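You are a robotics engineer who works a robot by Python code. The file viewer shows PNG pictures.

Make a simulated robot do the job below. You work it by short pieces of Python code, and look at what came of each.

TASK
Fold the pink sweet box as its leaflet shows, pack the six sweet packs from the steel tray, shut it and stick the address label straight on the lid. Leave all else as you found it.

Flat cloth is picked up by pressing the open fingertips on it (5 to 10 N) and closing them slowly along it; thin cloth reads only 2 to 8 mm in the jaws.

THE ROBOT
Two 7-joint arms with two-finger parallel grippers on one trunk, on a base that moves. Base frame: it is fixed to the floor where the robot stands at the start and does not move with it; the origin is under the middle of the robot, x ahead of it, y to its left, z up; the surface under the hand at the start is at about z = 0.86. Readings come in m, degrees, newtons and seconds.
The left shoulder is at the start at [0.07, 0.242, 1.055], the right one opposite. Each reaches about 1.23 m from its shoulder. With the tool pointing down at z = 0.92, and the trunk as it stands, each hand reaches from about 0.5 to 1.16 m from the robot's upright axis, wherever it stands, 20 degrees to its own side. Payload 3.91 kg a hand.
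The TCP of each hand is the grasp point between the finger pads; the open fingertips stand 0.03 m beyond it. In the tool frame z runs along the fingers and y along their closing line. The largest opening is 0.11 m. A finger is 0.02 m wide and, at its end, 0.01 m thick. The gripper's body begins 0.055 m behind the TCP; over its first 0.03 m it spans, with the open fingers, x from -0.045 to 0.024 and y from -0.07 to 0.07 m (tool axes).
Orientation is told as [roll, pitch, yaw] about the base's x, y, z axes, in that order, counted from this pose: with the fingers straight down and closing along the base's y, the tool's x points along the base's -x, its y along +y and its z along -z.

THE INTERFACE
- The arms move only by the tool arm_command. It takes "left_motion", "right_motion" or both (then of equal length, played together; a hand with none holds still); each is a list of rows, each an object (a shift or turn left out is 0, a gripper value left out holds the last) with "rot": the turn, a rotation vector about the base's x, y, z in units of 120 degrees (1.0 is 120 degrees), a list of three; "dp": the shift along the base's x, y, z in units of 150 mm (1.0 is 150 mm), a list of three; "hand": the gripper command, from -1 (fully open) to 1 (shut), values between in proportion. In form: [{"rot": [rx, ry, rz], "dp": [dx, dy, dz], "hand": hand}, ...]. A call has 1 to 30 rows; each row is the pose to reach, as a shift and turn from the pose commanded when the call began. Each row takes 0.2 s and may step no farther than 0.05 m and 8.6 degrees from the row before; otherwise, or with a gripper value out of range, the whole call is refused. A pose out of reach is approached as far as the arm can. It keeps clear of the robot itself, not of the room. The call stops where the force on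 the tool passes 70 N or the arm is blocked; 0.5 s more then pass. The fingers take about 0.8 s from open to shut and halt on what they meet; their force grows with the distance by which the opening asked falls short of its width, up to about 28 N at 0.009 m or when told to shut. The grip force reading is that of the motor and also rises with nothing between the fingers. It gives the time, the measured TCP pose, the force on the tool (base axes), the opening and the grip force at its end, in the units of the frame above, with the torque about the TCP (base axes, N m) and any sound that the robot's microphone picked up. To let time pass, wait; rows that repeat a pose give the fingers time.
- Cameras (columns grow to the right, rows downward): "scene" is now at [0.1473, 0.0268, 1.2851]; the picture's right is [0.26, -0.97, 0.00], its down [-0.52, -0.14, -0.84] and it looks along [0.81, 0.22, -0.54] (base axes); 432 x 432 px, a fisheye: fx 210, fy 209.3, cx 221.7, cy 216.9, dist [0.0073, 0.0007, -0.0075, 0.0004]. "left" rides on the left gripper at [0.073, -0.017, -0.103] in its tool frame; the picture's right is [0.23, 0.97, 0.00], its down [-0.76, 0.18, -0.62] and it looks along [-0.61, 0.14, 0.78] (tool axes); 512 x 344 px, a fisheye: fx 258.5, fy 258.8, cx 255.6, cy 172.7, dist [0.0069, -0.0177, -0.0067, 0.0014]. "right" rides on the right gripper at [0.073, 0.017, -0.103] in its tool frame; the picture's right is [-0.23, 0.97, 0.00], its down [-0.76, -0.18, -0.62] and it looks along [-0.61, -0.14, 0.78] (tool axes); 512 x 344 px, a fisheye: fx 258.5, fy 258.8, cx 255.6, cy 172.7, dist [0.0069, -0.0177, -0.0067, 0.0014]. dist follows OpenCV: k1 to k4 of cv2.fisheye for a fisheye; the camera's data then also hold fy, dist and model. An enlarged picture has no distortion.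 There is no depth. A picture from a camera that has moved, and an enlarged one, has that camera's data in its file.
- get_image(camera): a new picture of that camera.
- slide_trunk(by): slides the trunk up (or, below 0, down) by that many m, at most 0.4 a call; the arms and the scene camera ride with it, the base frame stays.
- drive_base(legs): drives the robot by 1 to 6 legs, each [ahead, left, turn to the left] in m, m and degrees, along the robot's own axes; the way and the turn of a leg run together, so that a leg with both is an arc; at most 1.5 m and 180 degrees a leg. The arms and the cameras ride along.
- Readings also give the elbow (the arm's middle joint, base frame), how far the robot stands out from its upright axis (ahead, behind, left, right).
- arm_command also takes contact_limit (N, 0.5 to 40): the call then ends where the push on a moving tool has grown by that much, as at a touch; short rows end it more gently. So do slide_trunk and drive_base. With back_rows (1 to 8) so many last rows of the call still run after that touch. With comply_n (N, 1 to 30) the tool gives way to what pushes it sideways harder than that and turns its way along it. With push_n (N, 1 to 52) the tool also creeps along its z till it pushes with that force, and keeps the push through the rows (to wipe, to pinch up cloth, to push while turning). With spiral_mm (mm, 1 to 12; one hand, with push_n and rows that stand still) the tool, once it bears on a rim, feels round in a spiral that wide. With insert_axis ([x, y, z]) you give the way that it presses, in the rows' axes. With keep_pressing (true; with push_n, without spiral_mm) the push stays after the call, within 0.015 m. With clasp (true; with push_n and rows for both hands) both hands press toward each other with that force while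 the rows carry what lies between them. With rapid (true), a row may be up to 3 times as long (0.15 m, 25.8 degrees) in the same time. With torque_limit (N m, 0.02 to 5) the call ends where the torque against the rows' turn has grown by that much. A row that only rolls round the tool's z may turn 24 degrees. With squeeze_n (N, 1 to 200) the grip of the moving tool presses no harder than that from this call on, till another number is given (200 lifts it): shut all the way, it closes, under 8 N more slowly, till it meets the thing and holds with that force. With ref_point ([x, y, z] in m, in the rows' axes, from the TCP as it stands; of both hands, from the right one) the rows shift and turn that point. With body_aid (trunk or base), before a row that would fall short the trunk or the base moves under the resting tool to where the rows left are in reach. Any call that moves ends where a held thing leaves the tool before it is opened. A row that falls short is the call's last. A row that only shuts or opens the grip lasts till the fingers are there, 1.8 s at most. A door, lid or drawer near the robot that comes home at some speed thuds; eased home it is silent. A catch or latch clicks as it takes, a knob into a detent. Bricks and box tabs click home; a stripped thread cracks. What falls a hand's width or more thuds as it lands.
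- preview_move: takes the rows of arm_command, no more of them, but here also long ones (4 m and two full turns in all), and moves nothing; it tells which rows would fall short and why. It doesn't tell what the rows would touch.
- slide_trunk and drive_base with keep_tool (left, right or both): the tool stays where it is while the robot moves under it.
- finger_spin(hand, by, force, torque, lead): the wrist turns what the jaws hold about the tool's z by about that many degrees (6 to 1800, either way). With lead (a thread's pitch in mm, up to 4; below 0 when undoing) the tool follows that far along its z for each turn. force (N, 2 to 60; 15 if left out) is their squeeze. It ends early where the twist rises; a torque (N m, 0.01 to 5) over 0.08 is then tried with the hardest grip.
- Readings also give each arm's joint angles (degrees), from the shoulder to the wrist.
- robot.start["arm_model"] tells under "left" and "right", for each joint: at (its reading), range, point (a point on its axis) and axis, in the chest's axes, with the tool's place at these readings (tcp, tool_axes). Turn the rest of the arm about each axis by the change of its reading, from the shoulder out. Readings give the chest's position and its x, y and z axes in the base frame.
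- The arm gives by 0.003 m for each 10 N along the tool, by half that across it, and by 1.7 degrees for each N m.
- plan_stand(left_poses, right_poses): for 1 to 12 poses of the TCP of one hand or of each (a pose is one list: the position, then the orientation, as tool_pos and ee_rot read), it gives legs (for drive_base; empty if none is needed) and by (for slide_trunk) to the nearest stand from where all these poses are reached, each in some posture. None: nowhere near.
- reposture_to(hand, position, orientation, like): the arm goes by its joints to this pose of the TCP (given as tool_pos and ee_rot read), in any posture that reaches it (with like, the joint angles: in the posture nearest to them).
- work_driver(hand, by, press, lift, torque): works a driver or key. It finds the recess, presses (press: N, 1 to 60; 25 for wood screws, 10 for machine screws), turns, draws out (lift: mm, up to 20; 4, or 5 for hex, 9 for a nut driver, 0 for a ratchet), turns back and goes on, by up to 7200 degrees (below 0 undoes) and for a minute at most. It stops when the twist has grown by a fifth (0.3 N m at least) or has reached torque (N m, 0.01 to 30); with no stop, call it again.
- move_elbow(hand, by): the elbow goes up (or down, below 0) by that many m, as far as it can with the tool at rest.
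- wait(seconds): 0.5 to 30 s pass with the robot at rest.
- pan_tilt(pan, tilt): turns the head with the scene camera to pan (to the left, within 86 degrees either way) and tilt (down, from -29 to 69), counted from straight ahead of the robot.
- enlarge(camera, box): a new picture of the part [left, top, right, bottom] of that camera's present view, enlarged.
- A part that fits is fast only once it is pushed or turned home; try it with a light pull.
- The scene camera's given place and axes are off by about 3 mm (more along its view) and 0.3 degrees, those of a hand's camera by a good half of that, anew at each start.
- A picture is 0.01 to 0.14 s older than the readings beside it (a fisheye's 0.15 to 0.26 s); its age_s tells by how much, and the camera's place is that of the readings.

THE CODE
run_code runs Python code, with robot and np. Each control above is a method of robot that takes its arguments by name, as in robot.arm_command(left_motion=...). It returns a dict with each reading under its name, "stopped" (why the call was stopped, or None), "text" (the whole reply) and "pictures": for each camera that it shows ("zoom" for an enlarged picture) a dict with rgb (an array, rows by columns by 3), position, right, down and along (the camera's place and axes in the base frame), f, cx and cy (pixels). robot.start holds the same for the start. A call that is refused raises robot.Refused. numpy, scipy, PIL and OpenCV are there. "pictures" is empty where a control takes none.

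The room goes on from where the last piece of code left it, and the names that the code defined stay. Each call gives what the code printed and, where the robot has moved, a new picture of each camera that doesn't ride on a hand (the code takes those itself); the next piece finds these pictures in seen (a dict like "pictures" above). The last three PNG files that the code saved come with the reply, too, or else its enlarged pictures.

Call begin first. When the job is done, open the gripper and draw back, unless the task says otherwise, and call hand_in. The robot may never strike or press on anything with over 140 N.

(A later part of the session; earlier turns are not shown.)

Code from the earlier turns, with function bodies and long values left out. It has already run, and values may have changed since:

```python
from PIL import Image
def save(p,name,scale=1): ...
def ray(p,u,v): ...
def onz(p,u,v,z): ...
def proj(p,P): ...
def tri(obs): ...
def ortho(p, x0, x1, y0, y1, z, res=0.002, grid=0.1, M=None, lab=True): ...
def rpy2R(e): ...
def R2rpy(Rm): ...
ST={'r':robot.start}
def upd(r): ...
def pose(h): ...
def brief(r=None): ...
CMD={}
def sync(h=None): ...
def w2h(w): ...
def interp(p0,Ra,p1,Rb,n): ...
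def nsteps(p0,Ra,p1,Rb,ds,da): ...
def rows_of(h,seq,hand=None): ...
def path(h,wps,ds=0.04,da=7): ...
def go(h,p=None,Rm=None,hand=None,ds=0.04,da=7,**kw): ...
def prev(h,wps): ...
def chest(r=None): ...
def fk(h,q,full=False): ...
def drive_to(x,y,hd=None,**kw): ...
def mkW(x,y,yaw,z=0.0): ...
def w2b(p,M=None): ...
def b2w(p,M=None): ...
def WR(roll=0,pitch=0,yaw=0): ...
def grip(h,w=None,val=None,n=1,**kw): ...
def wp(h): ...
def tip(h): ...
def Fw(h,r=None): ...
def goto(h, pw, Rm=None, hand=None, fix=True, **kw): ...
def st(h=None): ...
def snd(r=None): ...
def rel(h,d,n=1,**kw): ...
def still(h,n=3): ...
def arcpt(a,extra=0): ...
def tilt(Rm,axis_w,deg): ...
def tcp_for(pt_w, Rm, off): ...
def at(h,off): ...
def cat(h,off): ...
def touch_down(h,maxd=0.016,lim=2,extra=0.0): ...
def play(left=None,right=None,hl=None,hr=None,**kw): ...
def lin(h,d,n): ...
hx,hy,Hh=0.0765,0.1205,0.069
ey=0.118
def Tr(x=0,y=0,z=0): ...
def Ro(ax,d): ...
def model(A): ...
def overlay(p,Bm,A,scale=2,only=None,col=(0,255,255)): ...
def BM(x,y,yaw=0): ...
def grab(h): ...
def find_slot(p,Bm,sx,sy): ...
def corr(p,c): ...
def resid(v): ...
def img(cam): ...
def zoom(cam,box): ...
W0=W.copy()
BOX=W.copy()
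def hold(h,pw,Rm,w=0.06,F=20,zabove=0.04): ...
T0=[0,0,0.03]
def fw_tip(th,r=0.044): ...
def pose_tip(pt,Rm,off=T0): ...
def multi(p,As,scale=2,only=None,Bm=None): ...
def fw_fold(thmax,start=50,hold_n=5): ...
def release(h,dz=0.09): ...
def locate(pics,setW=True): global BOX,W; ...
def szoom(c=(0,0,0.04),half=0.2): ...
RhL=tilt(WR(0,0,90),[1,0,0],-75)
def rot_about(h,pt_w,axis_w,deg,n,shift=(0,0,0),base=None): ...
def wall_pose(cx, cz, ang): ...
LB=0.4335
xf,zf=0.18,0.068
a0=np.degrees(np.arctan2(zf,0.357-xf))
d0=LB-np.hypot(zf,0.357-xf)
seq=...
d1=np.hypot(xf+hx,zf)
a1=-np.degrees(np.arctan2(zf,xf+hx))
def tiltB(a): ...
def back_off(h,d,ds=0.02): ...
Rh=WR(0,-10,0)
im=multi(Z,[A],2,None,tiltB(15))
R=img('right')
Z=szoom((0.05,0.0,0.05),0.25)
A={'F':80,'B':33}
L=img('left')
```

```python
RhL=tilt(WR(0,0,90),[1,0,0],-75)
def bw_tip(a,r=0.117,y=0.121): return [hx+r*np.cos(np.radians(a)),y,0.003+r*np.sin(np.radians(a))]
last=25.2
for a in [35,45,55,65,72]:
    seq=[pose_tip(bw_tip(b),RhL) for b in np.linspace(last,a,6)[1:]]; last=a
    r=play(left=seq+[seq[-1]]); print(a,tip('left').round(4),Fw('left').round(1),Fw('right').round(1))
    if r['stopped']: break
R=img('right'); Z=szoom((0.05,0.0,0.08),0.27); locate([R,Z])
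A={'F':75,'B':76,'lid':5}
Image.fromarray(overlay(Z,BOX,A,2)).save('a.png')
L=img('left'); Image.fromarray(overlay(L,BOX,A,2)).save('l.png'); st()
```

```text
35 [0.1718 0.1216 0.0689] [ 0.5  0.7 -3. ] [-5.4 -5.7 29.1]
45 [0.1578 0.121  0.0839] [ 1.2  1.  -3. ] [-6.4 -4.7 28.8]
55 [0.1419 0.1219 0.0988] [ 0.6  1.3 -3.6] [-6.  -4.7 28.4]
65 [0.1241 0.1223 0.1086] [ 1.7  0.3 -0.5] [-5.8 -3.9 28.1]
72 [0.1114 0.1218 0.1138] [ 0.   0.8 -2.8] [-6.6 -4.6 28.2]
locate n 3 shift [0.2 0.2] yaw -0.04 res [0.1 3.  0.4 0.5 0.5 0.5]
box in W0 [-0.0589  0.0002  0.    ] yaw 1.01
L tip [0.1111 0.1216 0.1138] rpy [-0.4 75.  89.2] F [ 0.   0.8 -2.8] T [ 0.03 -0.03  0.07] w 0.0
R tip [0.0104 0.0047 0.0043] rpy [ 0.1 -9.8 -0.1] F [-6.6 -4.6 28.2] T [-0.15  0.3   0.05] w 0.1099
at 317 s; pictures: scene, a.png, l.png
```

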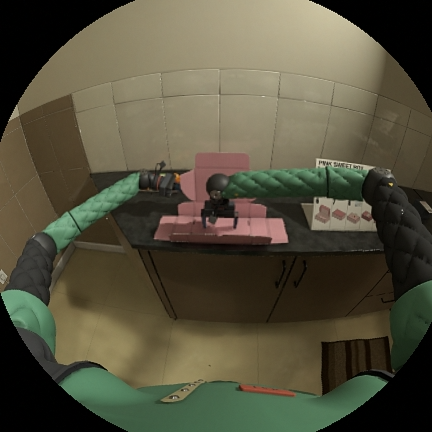

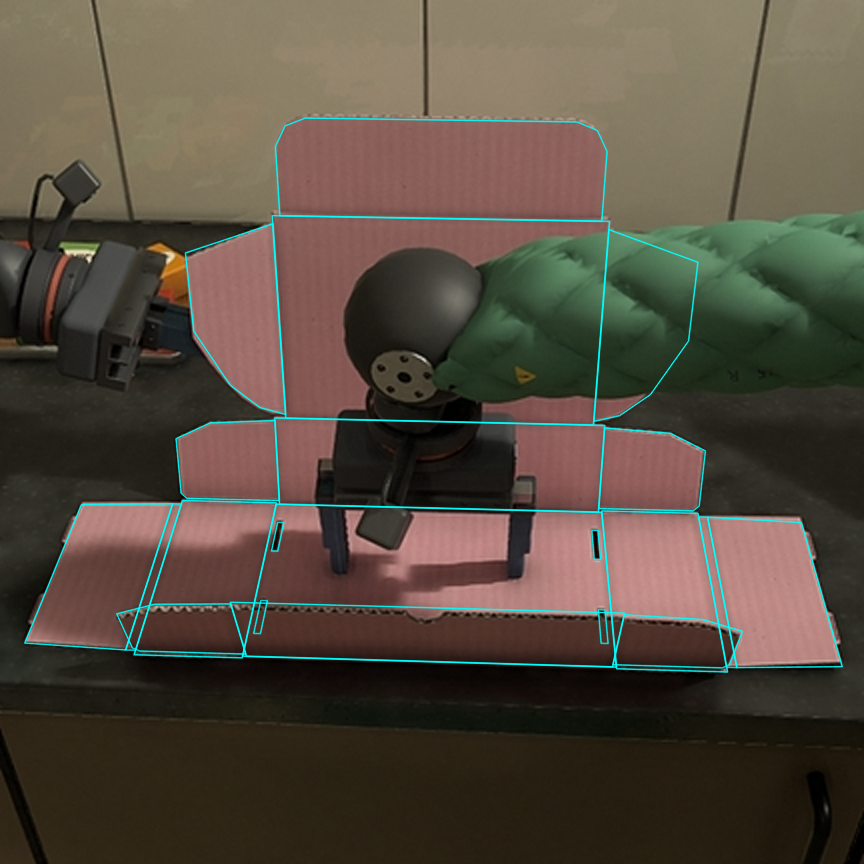

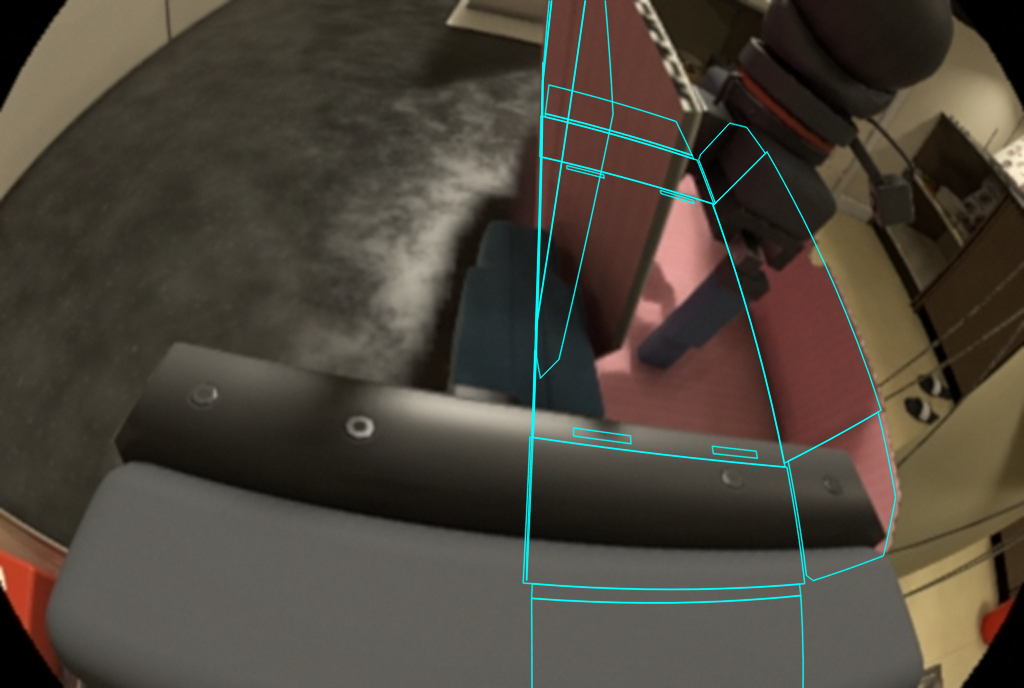

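```python
seq=[pose_tip(bw_tip(b),RhL) for b in np.linspace(72,30,14)[1:]]
r=play(left=seq); st('left')
sync('right'); back_off('right',0.01,0.005); go('right',w2b([-0.02,0,0.15]),WR(0,0,0))
Z=szoom((0.05,0.0,0.08),0.27)
r=play(right=path('right',[(w2b([-0.06,-0.12,0.17]),WR(0,0,-120)),(w2b([-0.06,-0.16,0.17]),WR(0,0,-200)),(w2b([-0.01,-0.235,0.15]),WR(0,0,-270))],da=8)); brief()
R=img('right'); Z=szoom((0.05,0.0,0.08),0.27); locate([R,Z])
A={'F':75,'B':38}
Image.fromarray(overlay(Z,BOX,A,2)).save('a.png'); Image.fromarray(overlay(R,BOX,A,2)).save('r.png')
L=img('left'); Image.fromarray(overlay(L,BOX,A,2)).save('l.png'); st()
```

```text
L tip [0.1751 0.1213 0.0612] rpy [-0.3 75.2 89.5] F [ 0.6 -0.5 -0.3] T [-0.03  0.03  0.01] w 0.0
WARN right off by 0.0134
L pos [0.6598 1.0655 0.9301] rot [-0.2 75.2 97.9] F [-0.5 -0.4 -1.4] w 0.0 g 22.2 J [ 61  40 -65  70 142 -64  94] elb [0.14 1.36 1.03]
R pos [0.534  0.6553 1.0097] rot [ 0.1 -0.2 98.5] F [-0.3 -1.  -0.1] w 0.1099 g 0.1 J [  98   46 -102  107  -87   82  150] elb [0.3  0.21 1.27]
base [-0.2401, 0.7432, 7.4] chest [-0.229  0.747  1.225] stopped None clock 329.7
locate n 4 shift [-4.  -0.3] yaw 0.82 res [0.2 0.  0.4 0.1 0.  0.1 0.8 0.1]
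box in W0 [-0.0629 -0.0002  0.    ] yaw 1.83
L tip [0.1834 0.1187 0.0624] rpy [-0.2 75.2 88.7] F [-0.6 -0.3 -1.4] T [ 0.03 -0.   -0.05] w 0.0
R tip [-0.0061 -0.237   0.1197] rpy [ 0.1 -0.2 89.3] F [-0.5 -0.9 -0.1] T [-0.02 -0.01 -0.02] w 0.1099
at 330 s; pictures: scene, a.png, r.png, l.png
```

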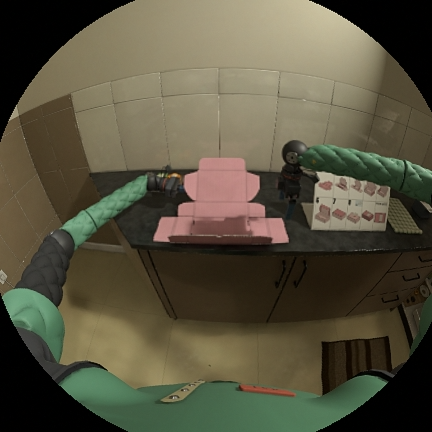

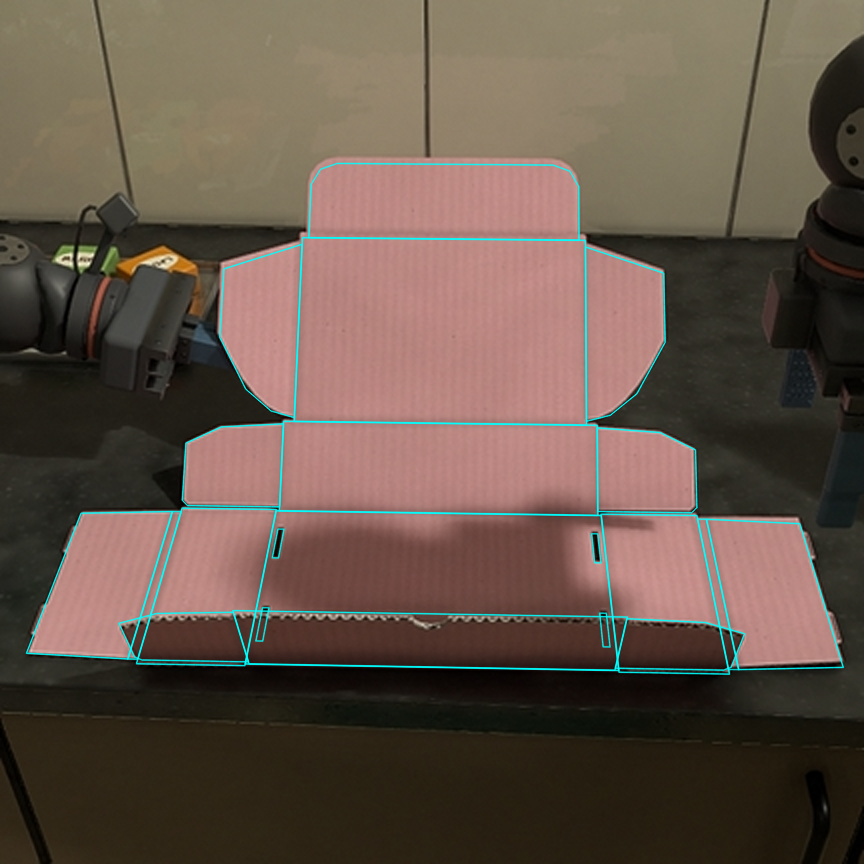

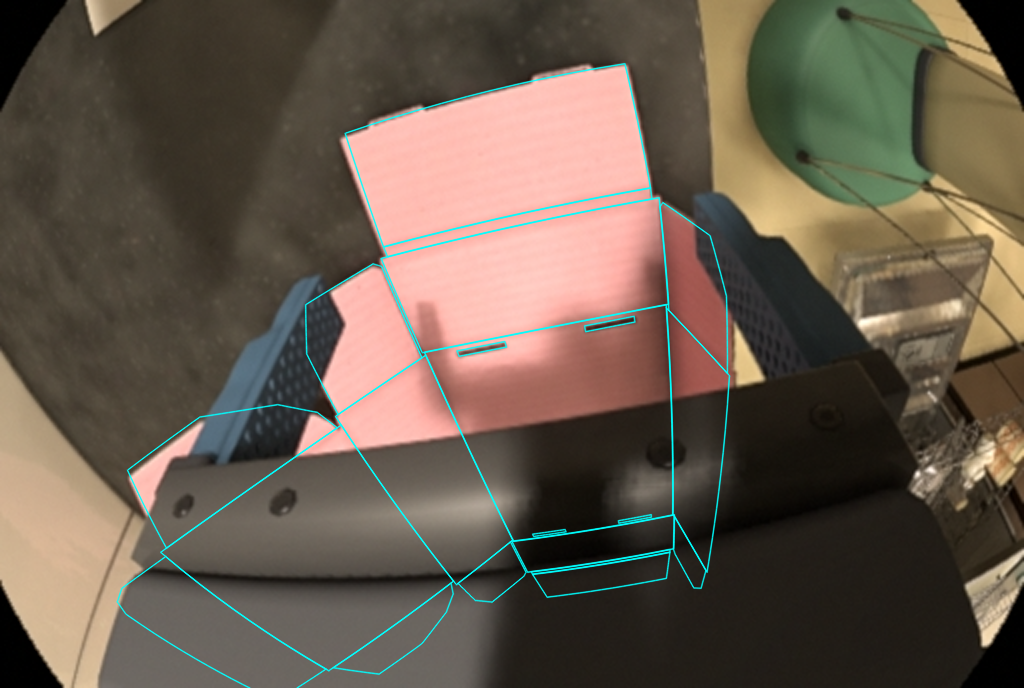

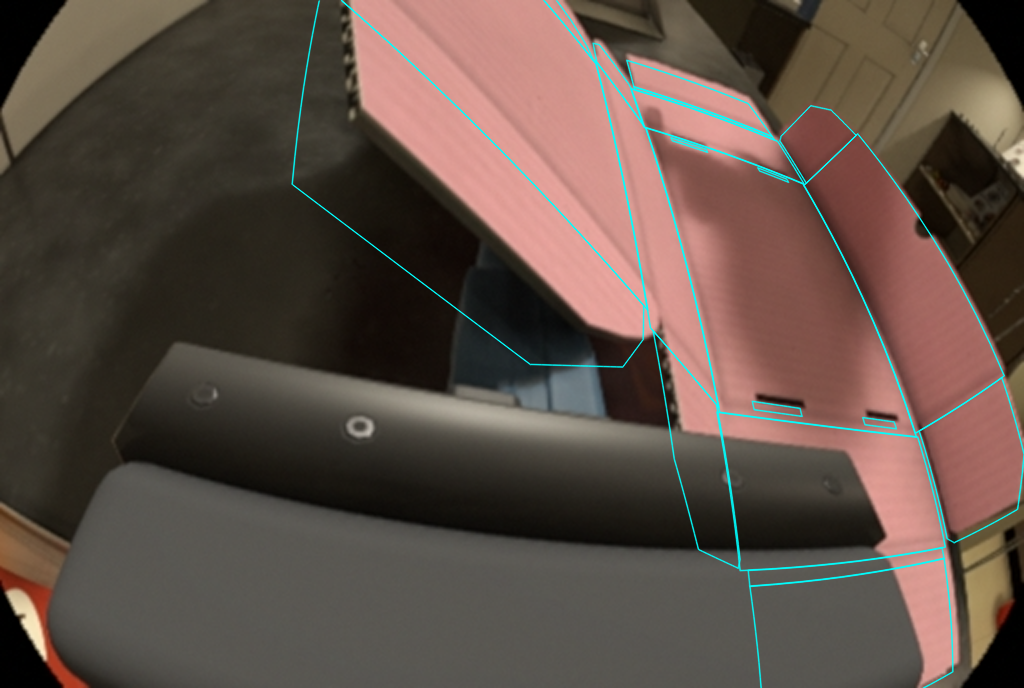

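```python
RY90=WR(0,0,90)
hold('right',[0.0,-0.24],RY90,0.10,32); st()
RhL=tilt(WR(0,0,90),[1,0,0],-75)
sync('left'); last=30
for a in [50,70,85,100,112]:
    seq=[pose_tip(bw_tip(b,0.117,0.121),RhL) for b in np.linspace(last,a,7)[1:]]; last=a
    r=play(left=seq+[seq[-1]]); print(a,tip('left').round(4),Fw('left').round(1),Fw('right').round(1))
    if r['stopped']: break
R=img('right'); Z=szoom((0.0,0.0,0.08),0.29); locate([R,Z])
A={'F':75,'B':116,'lid':5}
Image.fromarray(overlay(Z,BOX,A,2)).save('a.png'); Image.fromarray(overlay(R,BOX,A,2)).save('r.png')
L=img('left'); Image.fromarray(overlay(L,BOX,A,2)).save('l.png'); st()
```

```text
STOP: stopped in row 9 (right hand): the force on the tool changed by as much as 
L tip [0.1832 0.1173 0.0617] rpy [-0.3 75.1 88.7] F [-0.3 -0.6 -0.6] T [-0.01  0.01 -0.01] w 0.0
R tip [ 0.0007 -0.2388  0.0024] rpy [ 0.   0.1 89.8] F [-5.5 -6.  32.8] T [-0.15  0.19 -0.04] w 0.1
50 [0.1497 0.1216 0.0927] [ 0.6  0.9 -0.4] [-5.6 -5.  31.4]
70 [0.1164 0.1213 0.1134] [ 2.9  0.6 -0.3] [-6.5 -5.9 32.4]
85 [0.0864 0.1218 0.1213] [ 2.2 -0.7 -0.8] [-6.5 -5.1 30.3]
100 [0.0574 0.1222 0.1189] [ 2.8 -0.4  0.9] [-6.2 -4.1 30.7]
112 [0.0313 0.123  0.1131] [ 3.1 -0.3 -1.9] [-5.3 -2.4 30.6]
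too few 0
L tip [0.0313 0.123  0.1131] rpy [-0.8 75.2 89.5] F [ 3.1 -0.3 -1.9] T [ 0.02 -0.07  0.02] w 0.0
R tip [-1.000e-04 -2.377e-01  2.000e-03] rpy [ 0.   0.3 90.2] F [-5.3 -2.4 30.6] T [-0.1   0.17  0.21] w 0.1
at 344 s; pictures: scene, a.png, r.png, l.png
```

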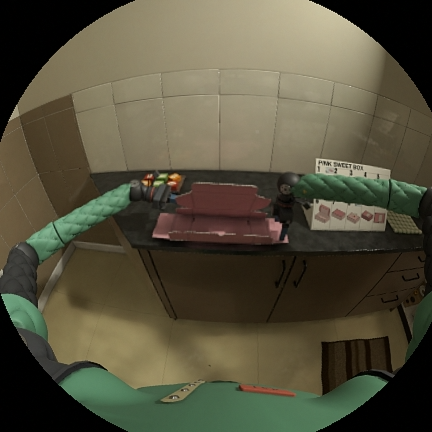

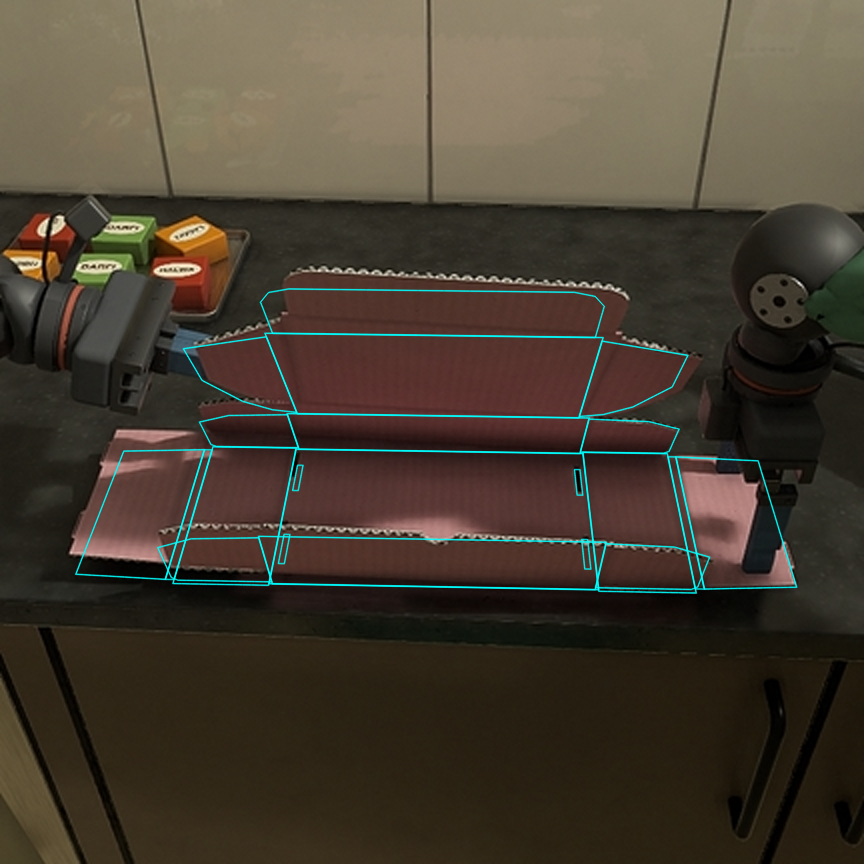

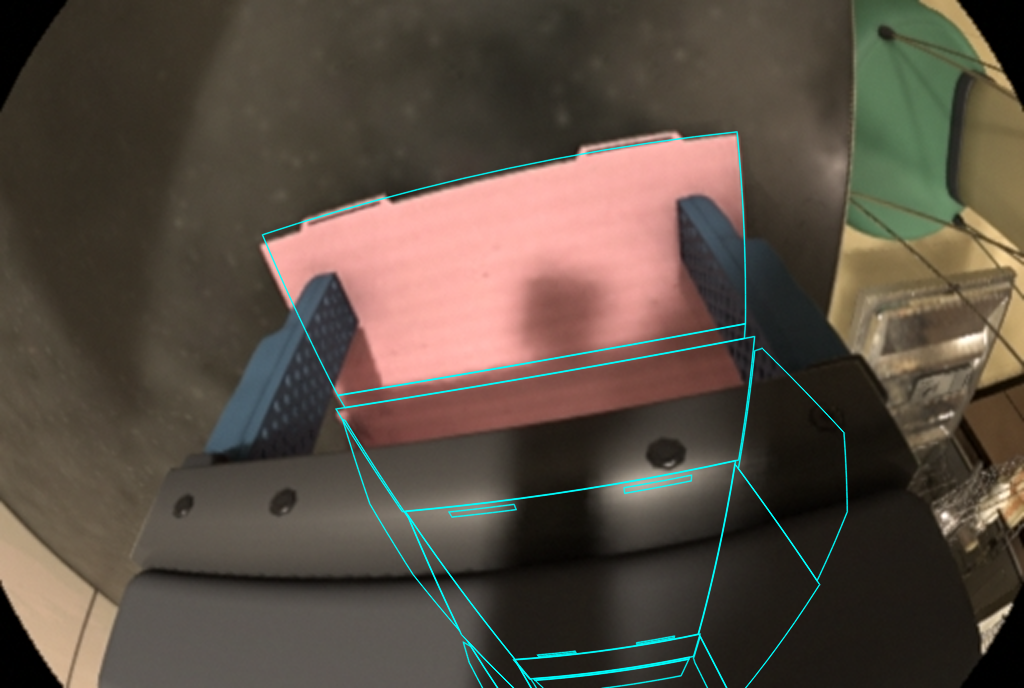

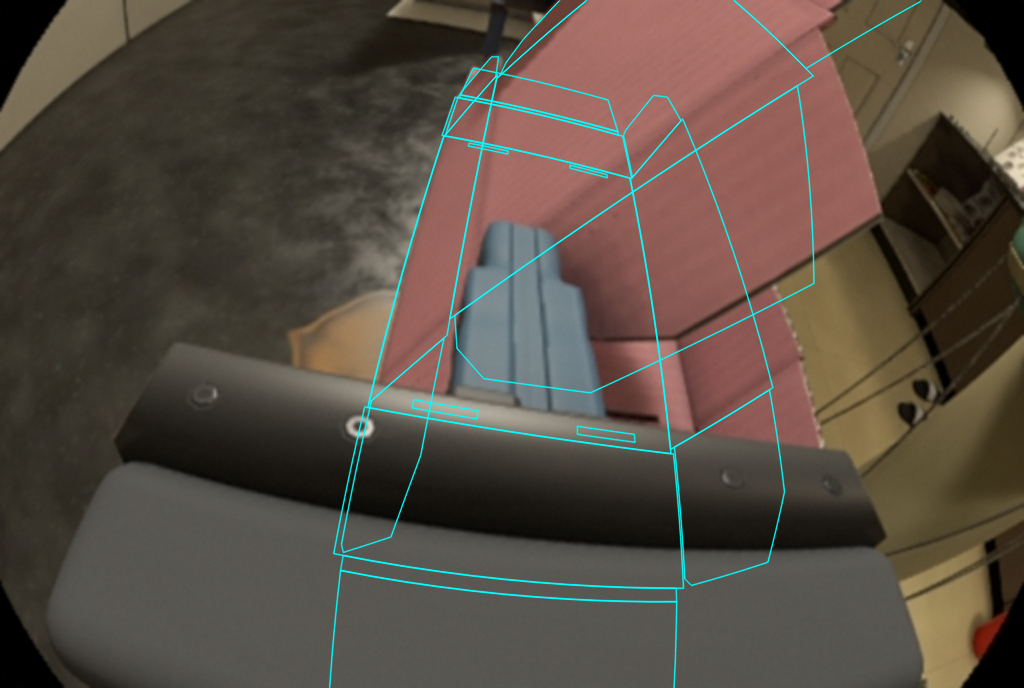

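```python
seq=[pose_tip(bw_tip(112,r_,0.121),RhL) for r_ in np.linspace(0.117,0.102,6)[1:]]
r=play(left=seq+[seq[-1]]); print(tip('left').round(4),Fw('left').round(1))
seq=[pose_tip(bw_tip(b,0.102,0.121),RhL) for b in np.linspace(112,122,6)[1:]]
r=play(left=seq+[seq[-1]]*4); print(tip('left').round(4),Fw('left').round(1))
Z0=szoom((0.0,0.0,0.08),0.29); Image.fromarray(overlay(Z0,BOX,{'F':75,'B':126,'lid':4},2)).save('b.png')
seq=[pose_tip(bw_tip(b,0.102,0.121),RhL) for b in np.linspace(122,60,16)[1:]]
r=play(left=seq)
Z=szoom((0.0,0.0,0.1),0.29); locate([Z])
A={'F':75,'B':88,'lid':0}
Image.fromarray(overlay(Z,BOX,A,2)).save('a.png')
L=img('left'); Image.fromarray(multi(L,[{'B':b} for b in (80,85,90,95)],2,['B','lid'])).save('l.png'); st()
```

```text
[0.037  0.1227 0.0999] [0.6 1.6 1. ]
[0.0211 0.1222 0.0901] [0.8 0.5 3.2]
locate n 2 shift [-2.   0.5] yaw 0.6 res [0.  0.2 0.  0.2]
box in W0 [-0.0649  0.0002  0.    ] yaw 2.43
L tip [0.1296 0.1194 0.0916] rpy [ 0.1 75.4 89.1] F [-0.6  1.1 -0.5] T [ 0.03  0.01 -0.02] w 0.0
R tip [-0.0005 -0.2381  0.002 ] rpy [ 0.   0.3 89.6] F [-6.  -4.7 29.4] T [-0.12  0.11  0.23] w 0.1
at 350 s; pictures: scene, b.png, a.png, l.png
```

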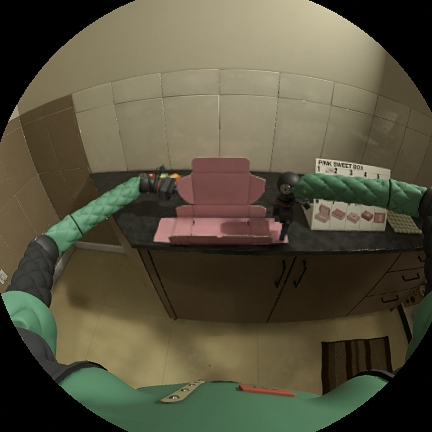

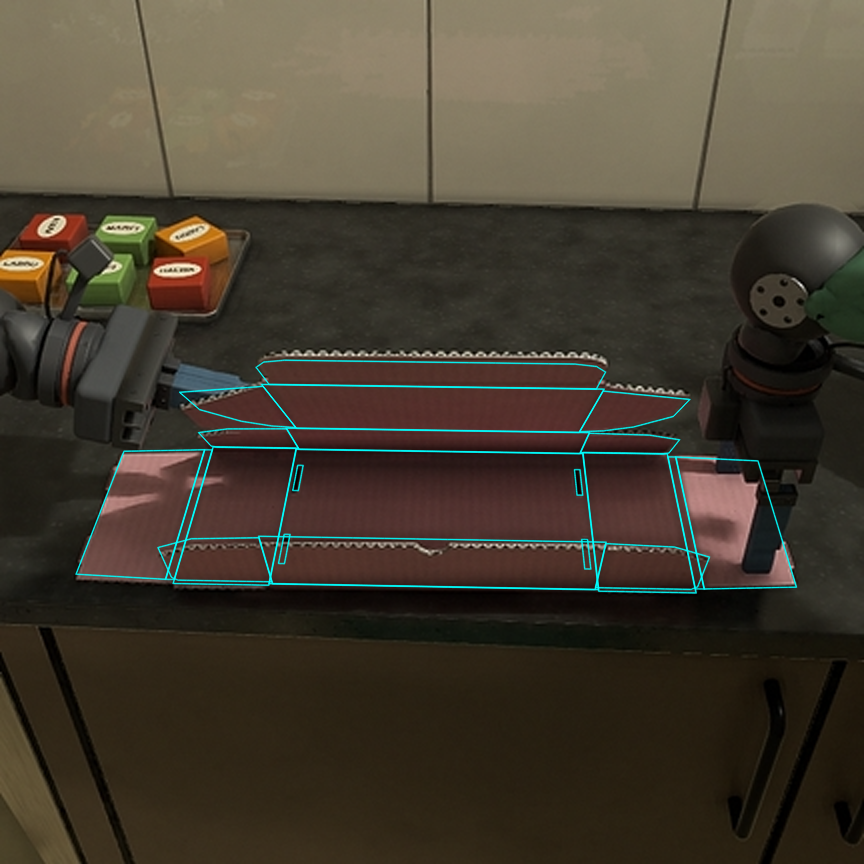

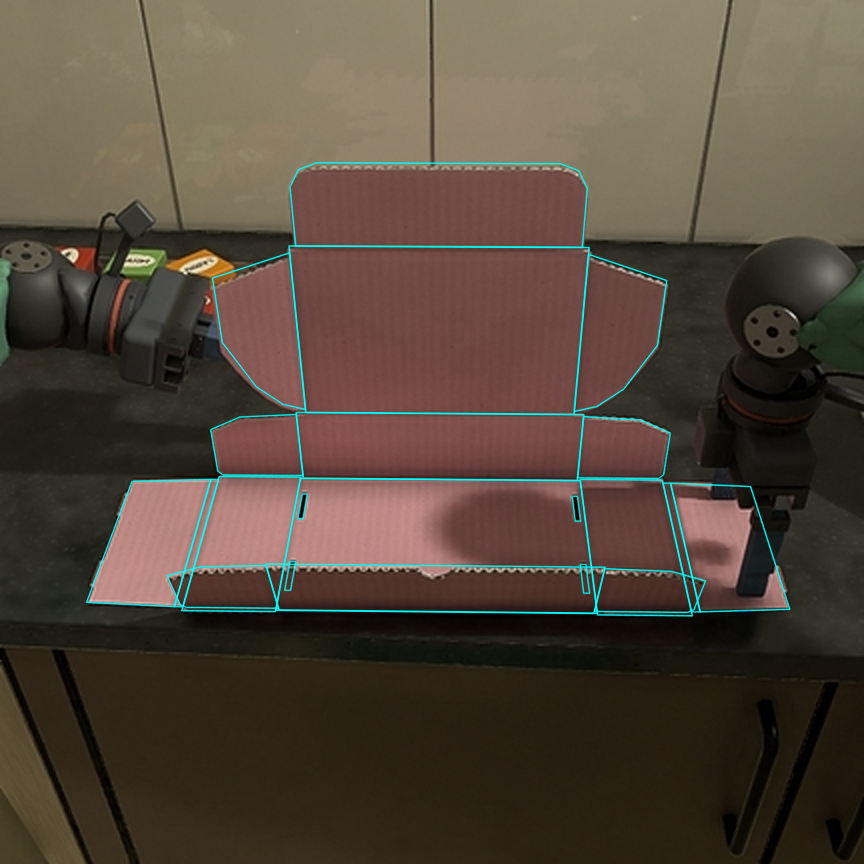

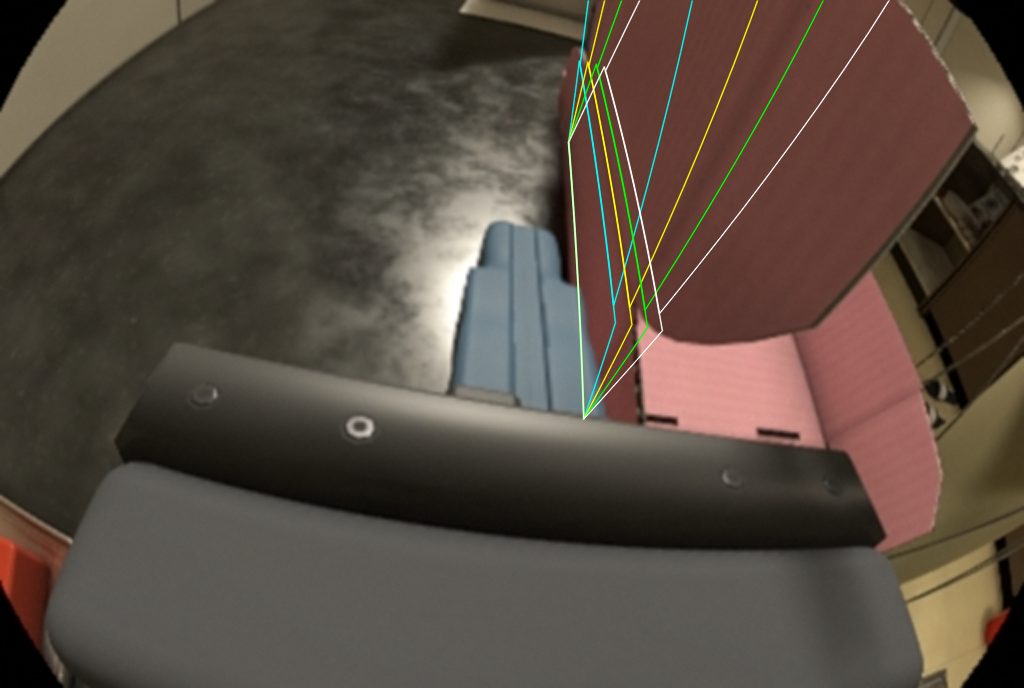

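```python
def boxpts(x0,x1,y0,y1,z0,z1,s=0.006):
    g=[np.linspace(a,b,max(2,int(np.ceil((b-a)/s))+1)) for a,b in ((x0,x1),(y0,y1),(z0,z1))]
    X,Y,Z=np.meshgrid(*g,indexing='ij'); m=(X==x0)|(X==x1)|(Y==y0)|(Y==y1)|(Z==z0)|(Z==z1)
    return np.stack([X[m],Y[m],Z[m]],-1)
def sph(c,r,n=250):
    i=np.arange(n)+0.5; ph=np.arccos(1-2*i/n); th=np.pi*(1+5**0.5)*i
    return np.array(c)+r*np.stack([np.cos(th)*np.sin(ph),np.sin(th)*np.sin(ph),np.cos(ph)],-1)
_GC={}
def gparts(h,w):
    key=(h,round(w,3))
    if key in _GC: return _GC[key]
    s=-1 if h=='left' else 1; P={}
    for n,t in (('f+',1),('f-',-1)):
        a=np.vstack([boxpts(-0.01,0.01,w/2,w/2+0.01,0.003,0.03,0.004),boxpts(-0.01,0.01,w/2,w/2+0.0145,-0.055,0.003,0.005)]); a[:,1]*=t; P[n]=a
    th=np.linspace(0,2*np.pi,30)
    P['body']=np.vstack([boxpts(-0.025,0.025,-0.07,0.07,-0.118,-0.055),boxpts(-0.046,-0.02,-0.03,0.03,-0.118,-0.07)]+[np.stack([0.041*np.cos(th),0.041*np.sin(th),np.full(30,z)],-1) for z in (-0.12,-0.13,-0.14,-0.15)]+[sph([0,0,-0.19],0.047)])
    P['cam']=np.vstack([sph([0.081,s*0.018,-0.112],0.021,120),boxpts(0.04,0.075,s*0.012-0.007,s*0.012+0.007,-0.135,-0.115)])
    _GC[key]=P; return P
def polydist(Q,poly):
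    d=np.full(len(Q),1e9); ins=np.zeros(len(Q),bool)
    for i in range(len(poly)):
        a,b=poly[i],poly[(i+1)%len(poly)]; e=b-a; t=np.clip(((Q[:,:2]-a)@e)/(e@e),0,1)
        d=np.minimum(d,np.linalg.norm(Q[:,:2]-a-t[:,None]*e,axis=1))
        c=((a[1]>Q[:,1])!=(b[1]>Q[:,1]))&(Q[:,0]<(b[0]-a[0])*(Q[:,1]-a[1])/(b[1]-a[1]+1e-12)+a[0]); ins^=c
    d[ins]=0; return np.hypot(d,Q[:,2])
def clear(h,ps,A,w=0.0,other=None,lim=0.012,skip=()):
    p,Rm=ps[0],ps[1]; out=[]; mod=model(A)
    for n,pts in gparts(h,w).items():
        Pb=pts@Rm.T+p; Q=b2w(Pb,BOX); Q0=b2w(Pb,W0)
        on=Q0[:,0]>-0.175
        if on.any() and Q0[on,2].min()<lim: out.append((n,'table',round(Q0[on,2].min()*1000)))
        dd=np.linalg.norm(np.maximum(np.maximum(np.array([0.185,0.225,0])-Q0,Q0-np.array([0.36,0.48,0.047])),0),axis=1).min()
        if dd<lim: out.append((n,'tray',round(dd*1000)))
        dd=np.linalg.norm(np.maximum(np.maximum(np.array([-0.05,-0.82,0])-Q0,Q0-np.array([0.14,-0.38,0.27])),0),axis=1).min()
        if dd<lim: out.append((n,'leaflet',round(dd*1000)))
        for k,(M,pp) in mod.items():
            if k.startswith('slot') or (n[0]=='f' and k in skip): continue
            Mi=np.linalg.inv(M); d=polydist(Q@Mi[:3,:3].T+Mi[:3,3],(pp@Mi.T)[:,:2]).min()
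            if d<lim: out.append((n,k,round(d*1000)))
        if other is not None:
            from scipy.spatial import cKDTree
            oh='left' if h=='right' else 'right'; O=np.vstack(list(gparts(oh,other[2]).values()))@other[1].T+other[0]
            d=cKDTree(O).query(Pb)[0].min()
            if d<0.025: out.append((n,'OTHER',round(d*1000)))
    return out
def oth(h):
    k='left' if h=='right' else 'right'; return (*pose(k),ST['r'][k+'_width'])
def check(h,seq,A,w=0.0,step=3,**kw):
    for i in list(range(0,len(seq),step))+[len(seq)-1]:
        c=clear(h,seq[i],A(i) if callable(A) else A,w,other=oth(h),**kw)
        if c: print(' row',i,c)
A={'F':73,'B':88,'wL':10}
Rf=tilt(WR(0,0,0),[0,1,0],-45); yF=-0.05
sync('left')
seq=path('left',[pose_tip([0.13,0.22,0.12],RhL),pose_tip([-0.10,0.24,0.15],WR(0,0,20)),pose_tip([-0.16,0.05,0.10],Rf),pose_tip([-0.14,yF,0.05],Rf)])
check('left',seq,A); print(len(seq))
print(clear('left',pose_tip(fw_tip(128,0.055),Rf),{**A,'F':128},other=oth('left')))
r=play(left=seq); brief()
```

```text
29
[('f+', 'F', 0), ('f-', 'F', 0)]
L pos [0.3485 0.8174 0.9333] rot [ -0.5 -45.1   9.9] F [-0.5  0.  -0.1] w 0.0 g 22.3 J [  73   31  -95  133   26 -101  101] elb [0.22 1.3  1.08]
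R pos [0.5401 0.6558 0.892 ] rot [ 0.  -0.2 99.4] F [-5.4 -1.2 30.8] w 0.1 g 0.0 J [  91   44 -106  104  -94   75  148] elb [0.32 0.23 1.22]
base [-0.2401, 0.7431, 7.4] chest [-0.234  0.746  1.224] stopped None clock 357.0
at 357 s; pictures: scene
```

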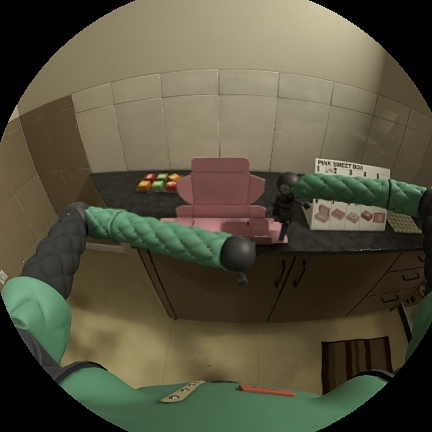

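```python
def fw_fold(h,thmax,r_=0.052):
    goto(h,tcp_for(fw_tip(55,r_),Rf,T0),Rf)
    seq=[pose_tip(fw_tip(a,r_),Rf) for a in np.linspace(55,thmax,20)[1:]]; seq+=[seq[-1]]*5
    r=play(**{h:seq}); st()
    Z=szoom((0.0,0.0,0.06),0.28)
    seq=[pose_tip(fw_tip(a,r_),Rf) for a in np.linspace(thmax,60,12)[1:]]
    r=play(**{h:seq}); r=rel(h,[-0.02,0,0.02],2)
    return Z
Z0=fw_fold('left',128)
goto('left',[-0.12,0.08,0.17],WR(0,0,-45),fix=False)
goto('left',[-0.06,0.12,0.15],WR(0,0,-90),hand=-1.0)
L=img('left'); Z=szoom((0.0,0.0,0.06),0.28); locate([L,Z])
A={'F':88,'B':88,'wL':10}
Image.fromarray(overlay(Z,BOX,A,2)).save('a.png'); Image.fromarray(overlay(L,BOX,A,2)).save('l.png')
```

```text
L tip [-0.0518 -0.053   0.0329] rpy [ -0.3 -45.    0.1] F [-6.1 -1.   1. ] T [-0.01  0.01 -0.05] w 0.0
R tip [ 0.0006 -0.2397  0.0027] rpy [ 0.   0.  89.1] F [-2.8  1.3 30.9] T [-0.    0.16 -0.08] w 0.1
locate n 4 shift [ 2.3 -0.5] yaw -0.28 res [0.2 0.4 0.  0.3 0.4 0.2 0.1 0.5]
box in W0 [-0.0627 -0.0002  0.    ] yaw 2.15
at 371 s; pictures: scene, a.png, l.png
```

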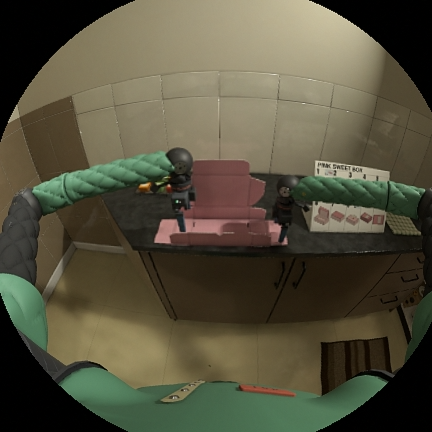

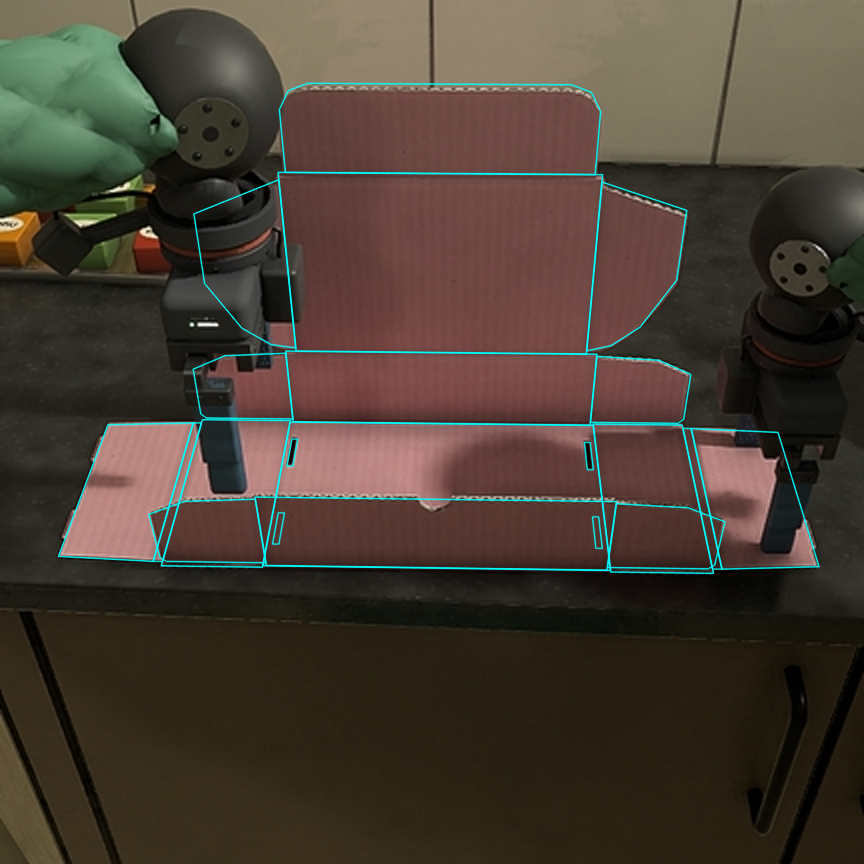

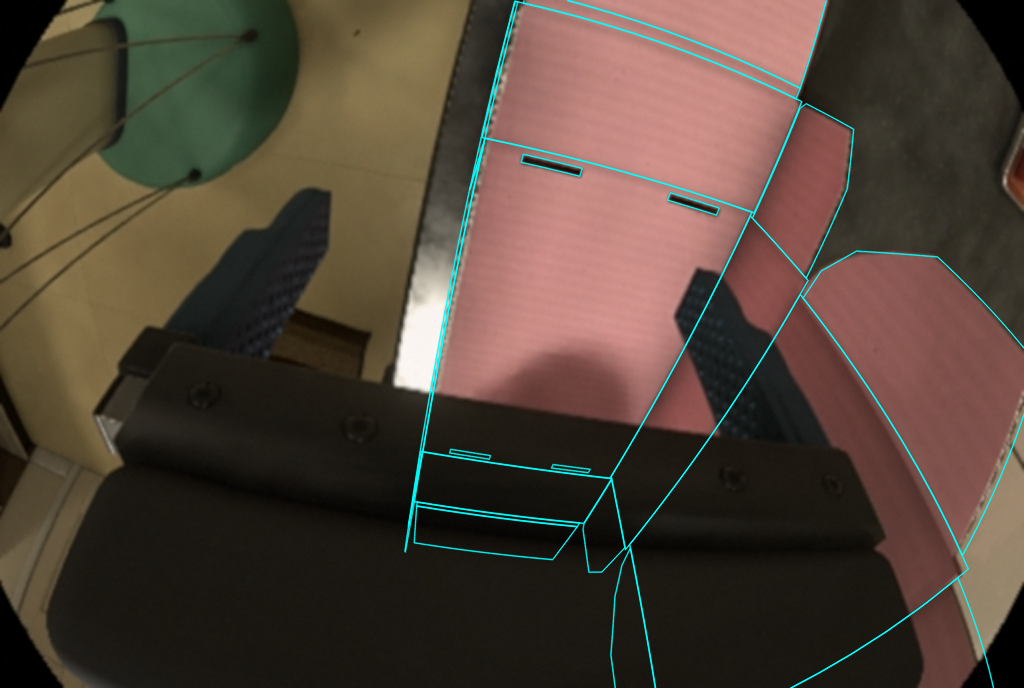

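```python
def release(h,dz=0.09):
    sync(h); rel(h,[0,0,0.012],2); sync(h); rel(h,[0,0,dz-0.012],max(1,int(np.ceil(dz/0.035)))); sync(h)
goto('left',[-0.13,0.17,0.13],WR(0,0,0),hand=1.0,fix=False)
release('right',0.10)
RY90=WR(0,0,90)
print(clear('right',pose_tip([-0.01,-0.05,0.003],RY90),A,0.06,skip=('base',)))
goto('right',[-0.02,-0.05,0.135],RY90,hand=w2h(0.06),fix=False)
hold('right',[-0.012,-0.05],RY90,0.06,25); st()
def fe_tip(phi,t,r=0.048,z=0.028):
    f=np.radians(phi); d=np.array([np.sin(f),t*np.cos(f)]); n=np.array([-np.cos(f),t*np.sin(f)])
    e=0.0095*abs(n[0])+0.012*abs(n[1])+0.0015-0.002*abs(np.sin(2*f))
    q=np.array([-hx,t*ey])+r*d+e*n; return [q[0],q[1],z]
def front_ear(h,phimax,start=-10):
    t=1 if h=='left' else -1; Rv=WR(0,0,0); q=fe_tip(start,t)
    goto(h,tcp_for([q[0],q[1],0.09],Rv,T0),Rv,hand=1.0,fix=False); goto(h,tcp_for(q,Rv,T0),Rv)
    seq=[pose_tip(fe_tip(a,t),Rv) for a in np.linspace(start,phimax,24)[1:]]; seq+=[seq[-1]]*4
    r=play(**{h:seq}); st(h); Z=szoom((-0.03,t*0.1,0.04),0.15)
    seq=[pose_tip(fe_tip(a,t),Rv) for a in np.linspace(phimax,65,10)[1:]]
    r=play(**{h:seq}); rel(h,[0,0,0.075],2); return Z
print(clear('left',pose_tip(fe_tip(130,1),WR()),{**A,'eFL':130},other=oth('left')))
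Z0=front_ear('left',126)
goto('left',[-0.04,0.135,0.14],WR(0,0,0),hand=-1.0)
L=img('left'); Z=szoom((-0.03,0.1,0.04),0.15)
Image.fromarray(overlay(Z0,BOX,{**A,'eFL':126},2)).save('b.png')
As=[{**A,'eFL':a} for a in (70,80,90,100)]
Image.fromarray(multi(Z,As,2,['eFL'])).save('a.png'); Image.fromarray(multi(L,As,2,['eFL'])).save('l.png')
```

```text
[('f+', 'table', 3), ('f-', 'table', 3)]
STOP: stopped in row 10 (right hand): the force on the tool changed by as much as
L tip [-0.1293  0.1712  0.0985] rpy [-0.1 -0.1 -0. ] F [ 0.8 -0.7 -0.7] T [-0.02 -0.02  0.03] w 0.0003
R tip [-0.0112 -0.05    0.0025] rpy [ 0.2  0.2 90. ] F [-3.1 -5.2 25.7] T [-0.16 -0.05 -0.03] w 0.0603
[('f+', 'eFL', 9), ('f-', 'eFL', 1)]
L tip [-0.0308  0.1052  0.026 ] rpy [0.9 0.7 0.2] F [-9.6  9.6  2.5] T [0.18 0.11 0.01] w 0.0003
at 398 s; pictures: scene, b.png, a.png, l.png
```

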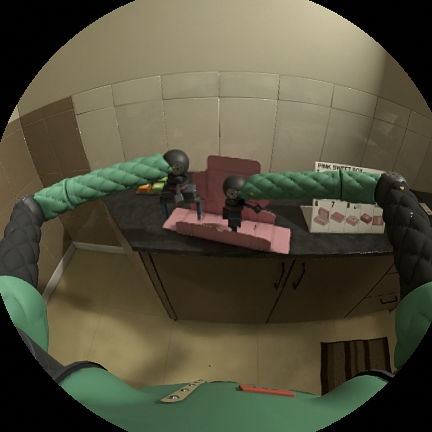

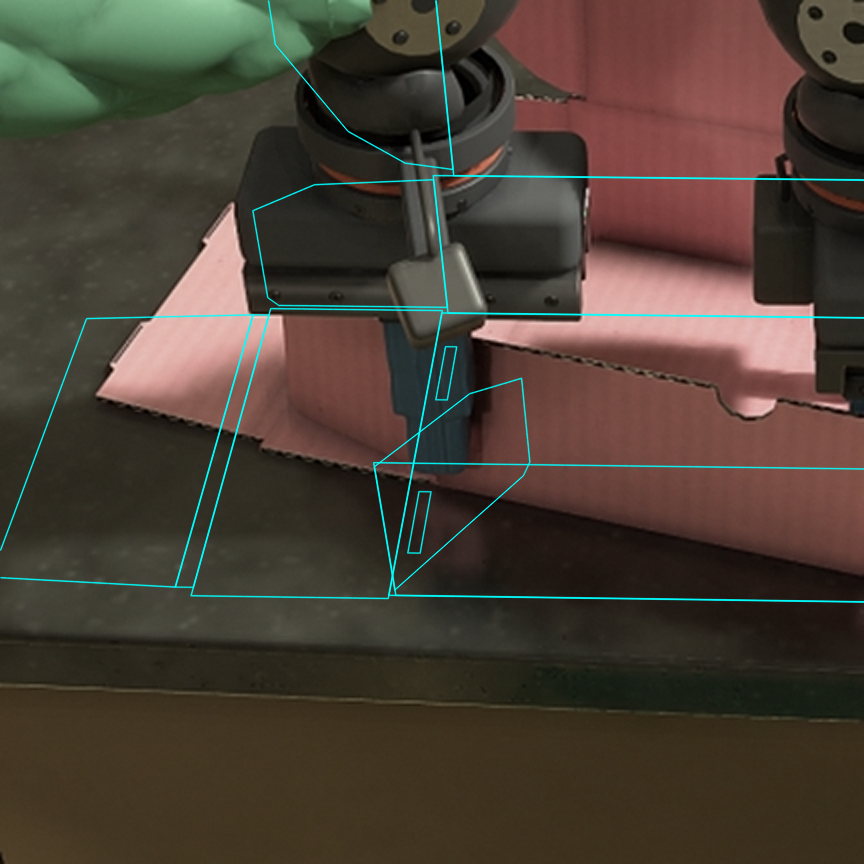

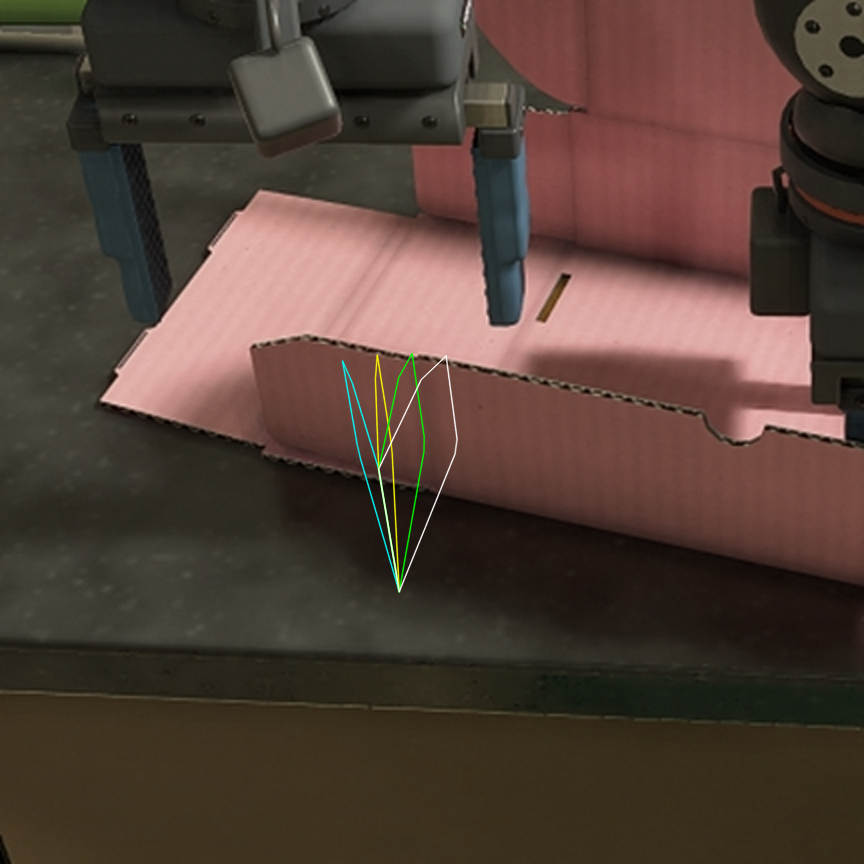

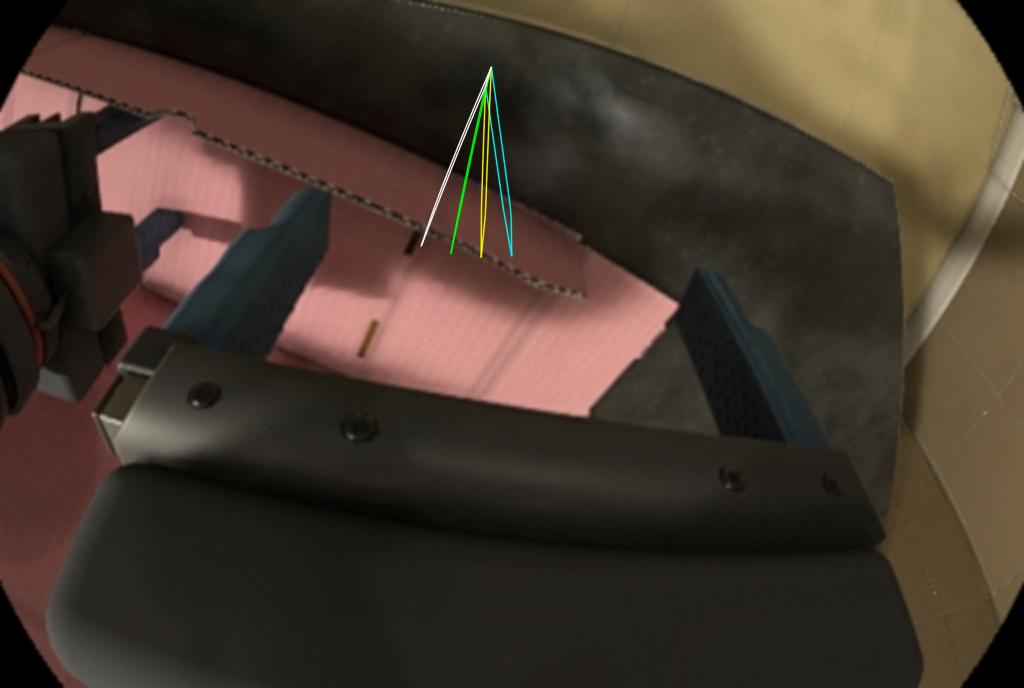

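```python
st()
goto('left',[-0.05,0.22,0.2],WR(0,0,-70),fix=False)
L=img('left'); Z=szoom((0.0,0.0,0.06),0.30)
BOX=BOX@Tr(-0.012,-0.05)@Ro('z',-14)@Tr(0.012,0.05)
Image.fromarray(overlay(Z,BOX,A,2.5,only=['base','L3','R3'])).save('a.png'); Image.fromarray(overlay(L,BOX,A,2,only=['base','L3','R3'])).save('l.png')
```

```text
L tip [-0.0393  0.136   0.1089] rpy [-0.1  0.1  0.2] F [ 0.8 -0.   0.3] T [ 0.01 -0.02 -0.01] w 0.1098
R tip [-0.0074 -0.0526  0.0026] rpy [ 0.   0.1 89.4] F [ 8.3 -6.3 24.4] T [-0.16 -0.03 -0.2 ] w 0.0588
at 400 s; pictures: scene, a.png, l.png
```

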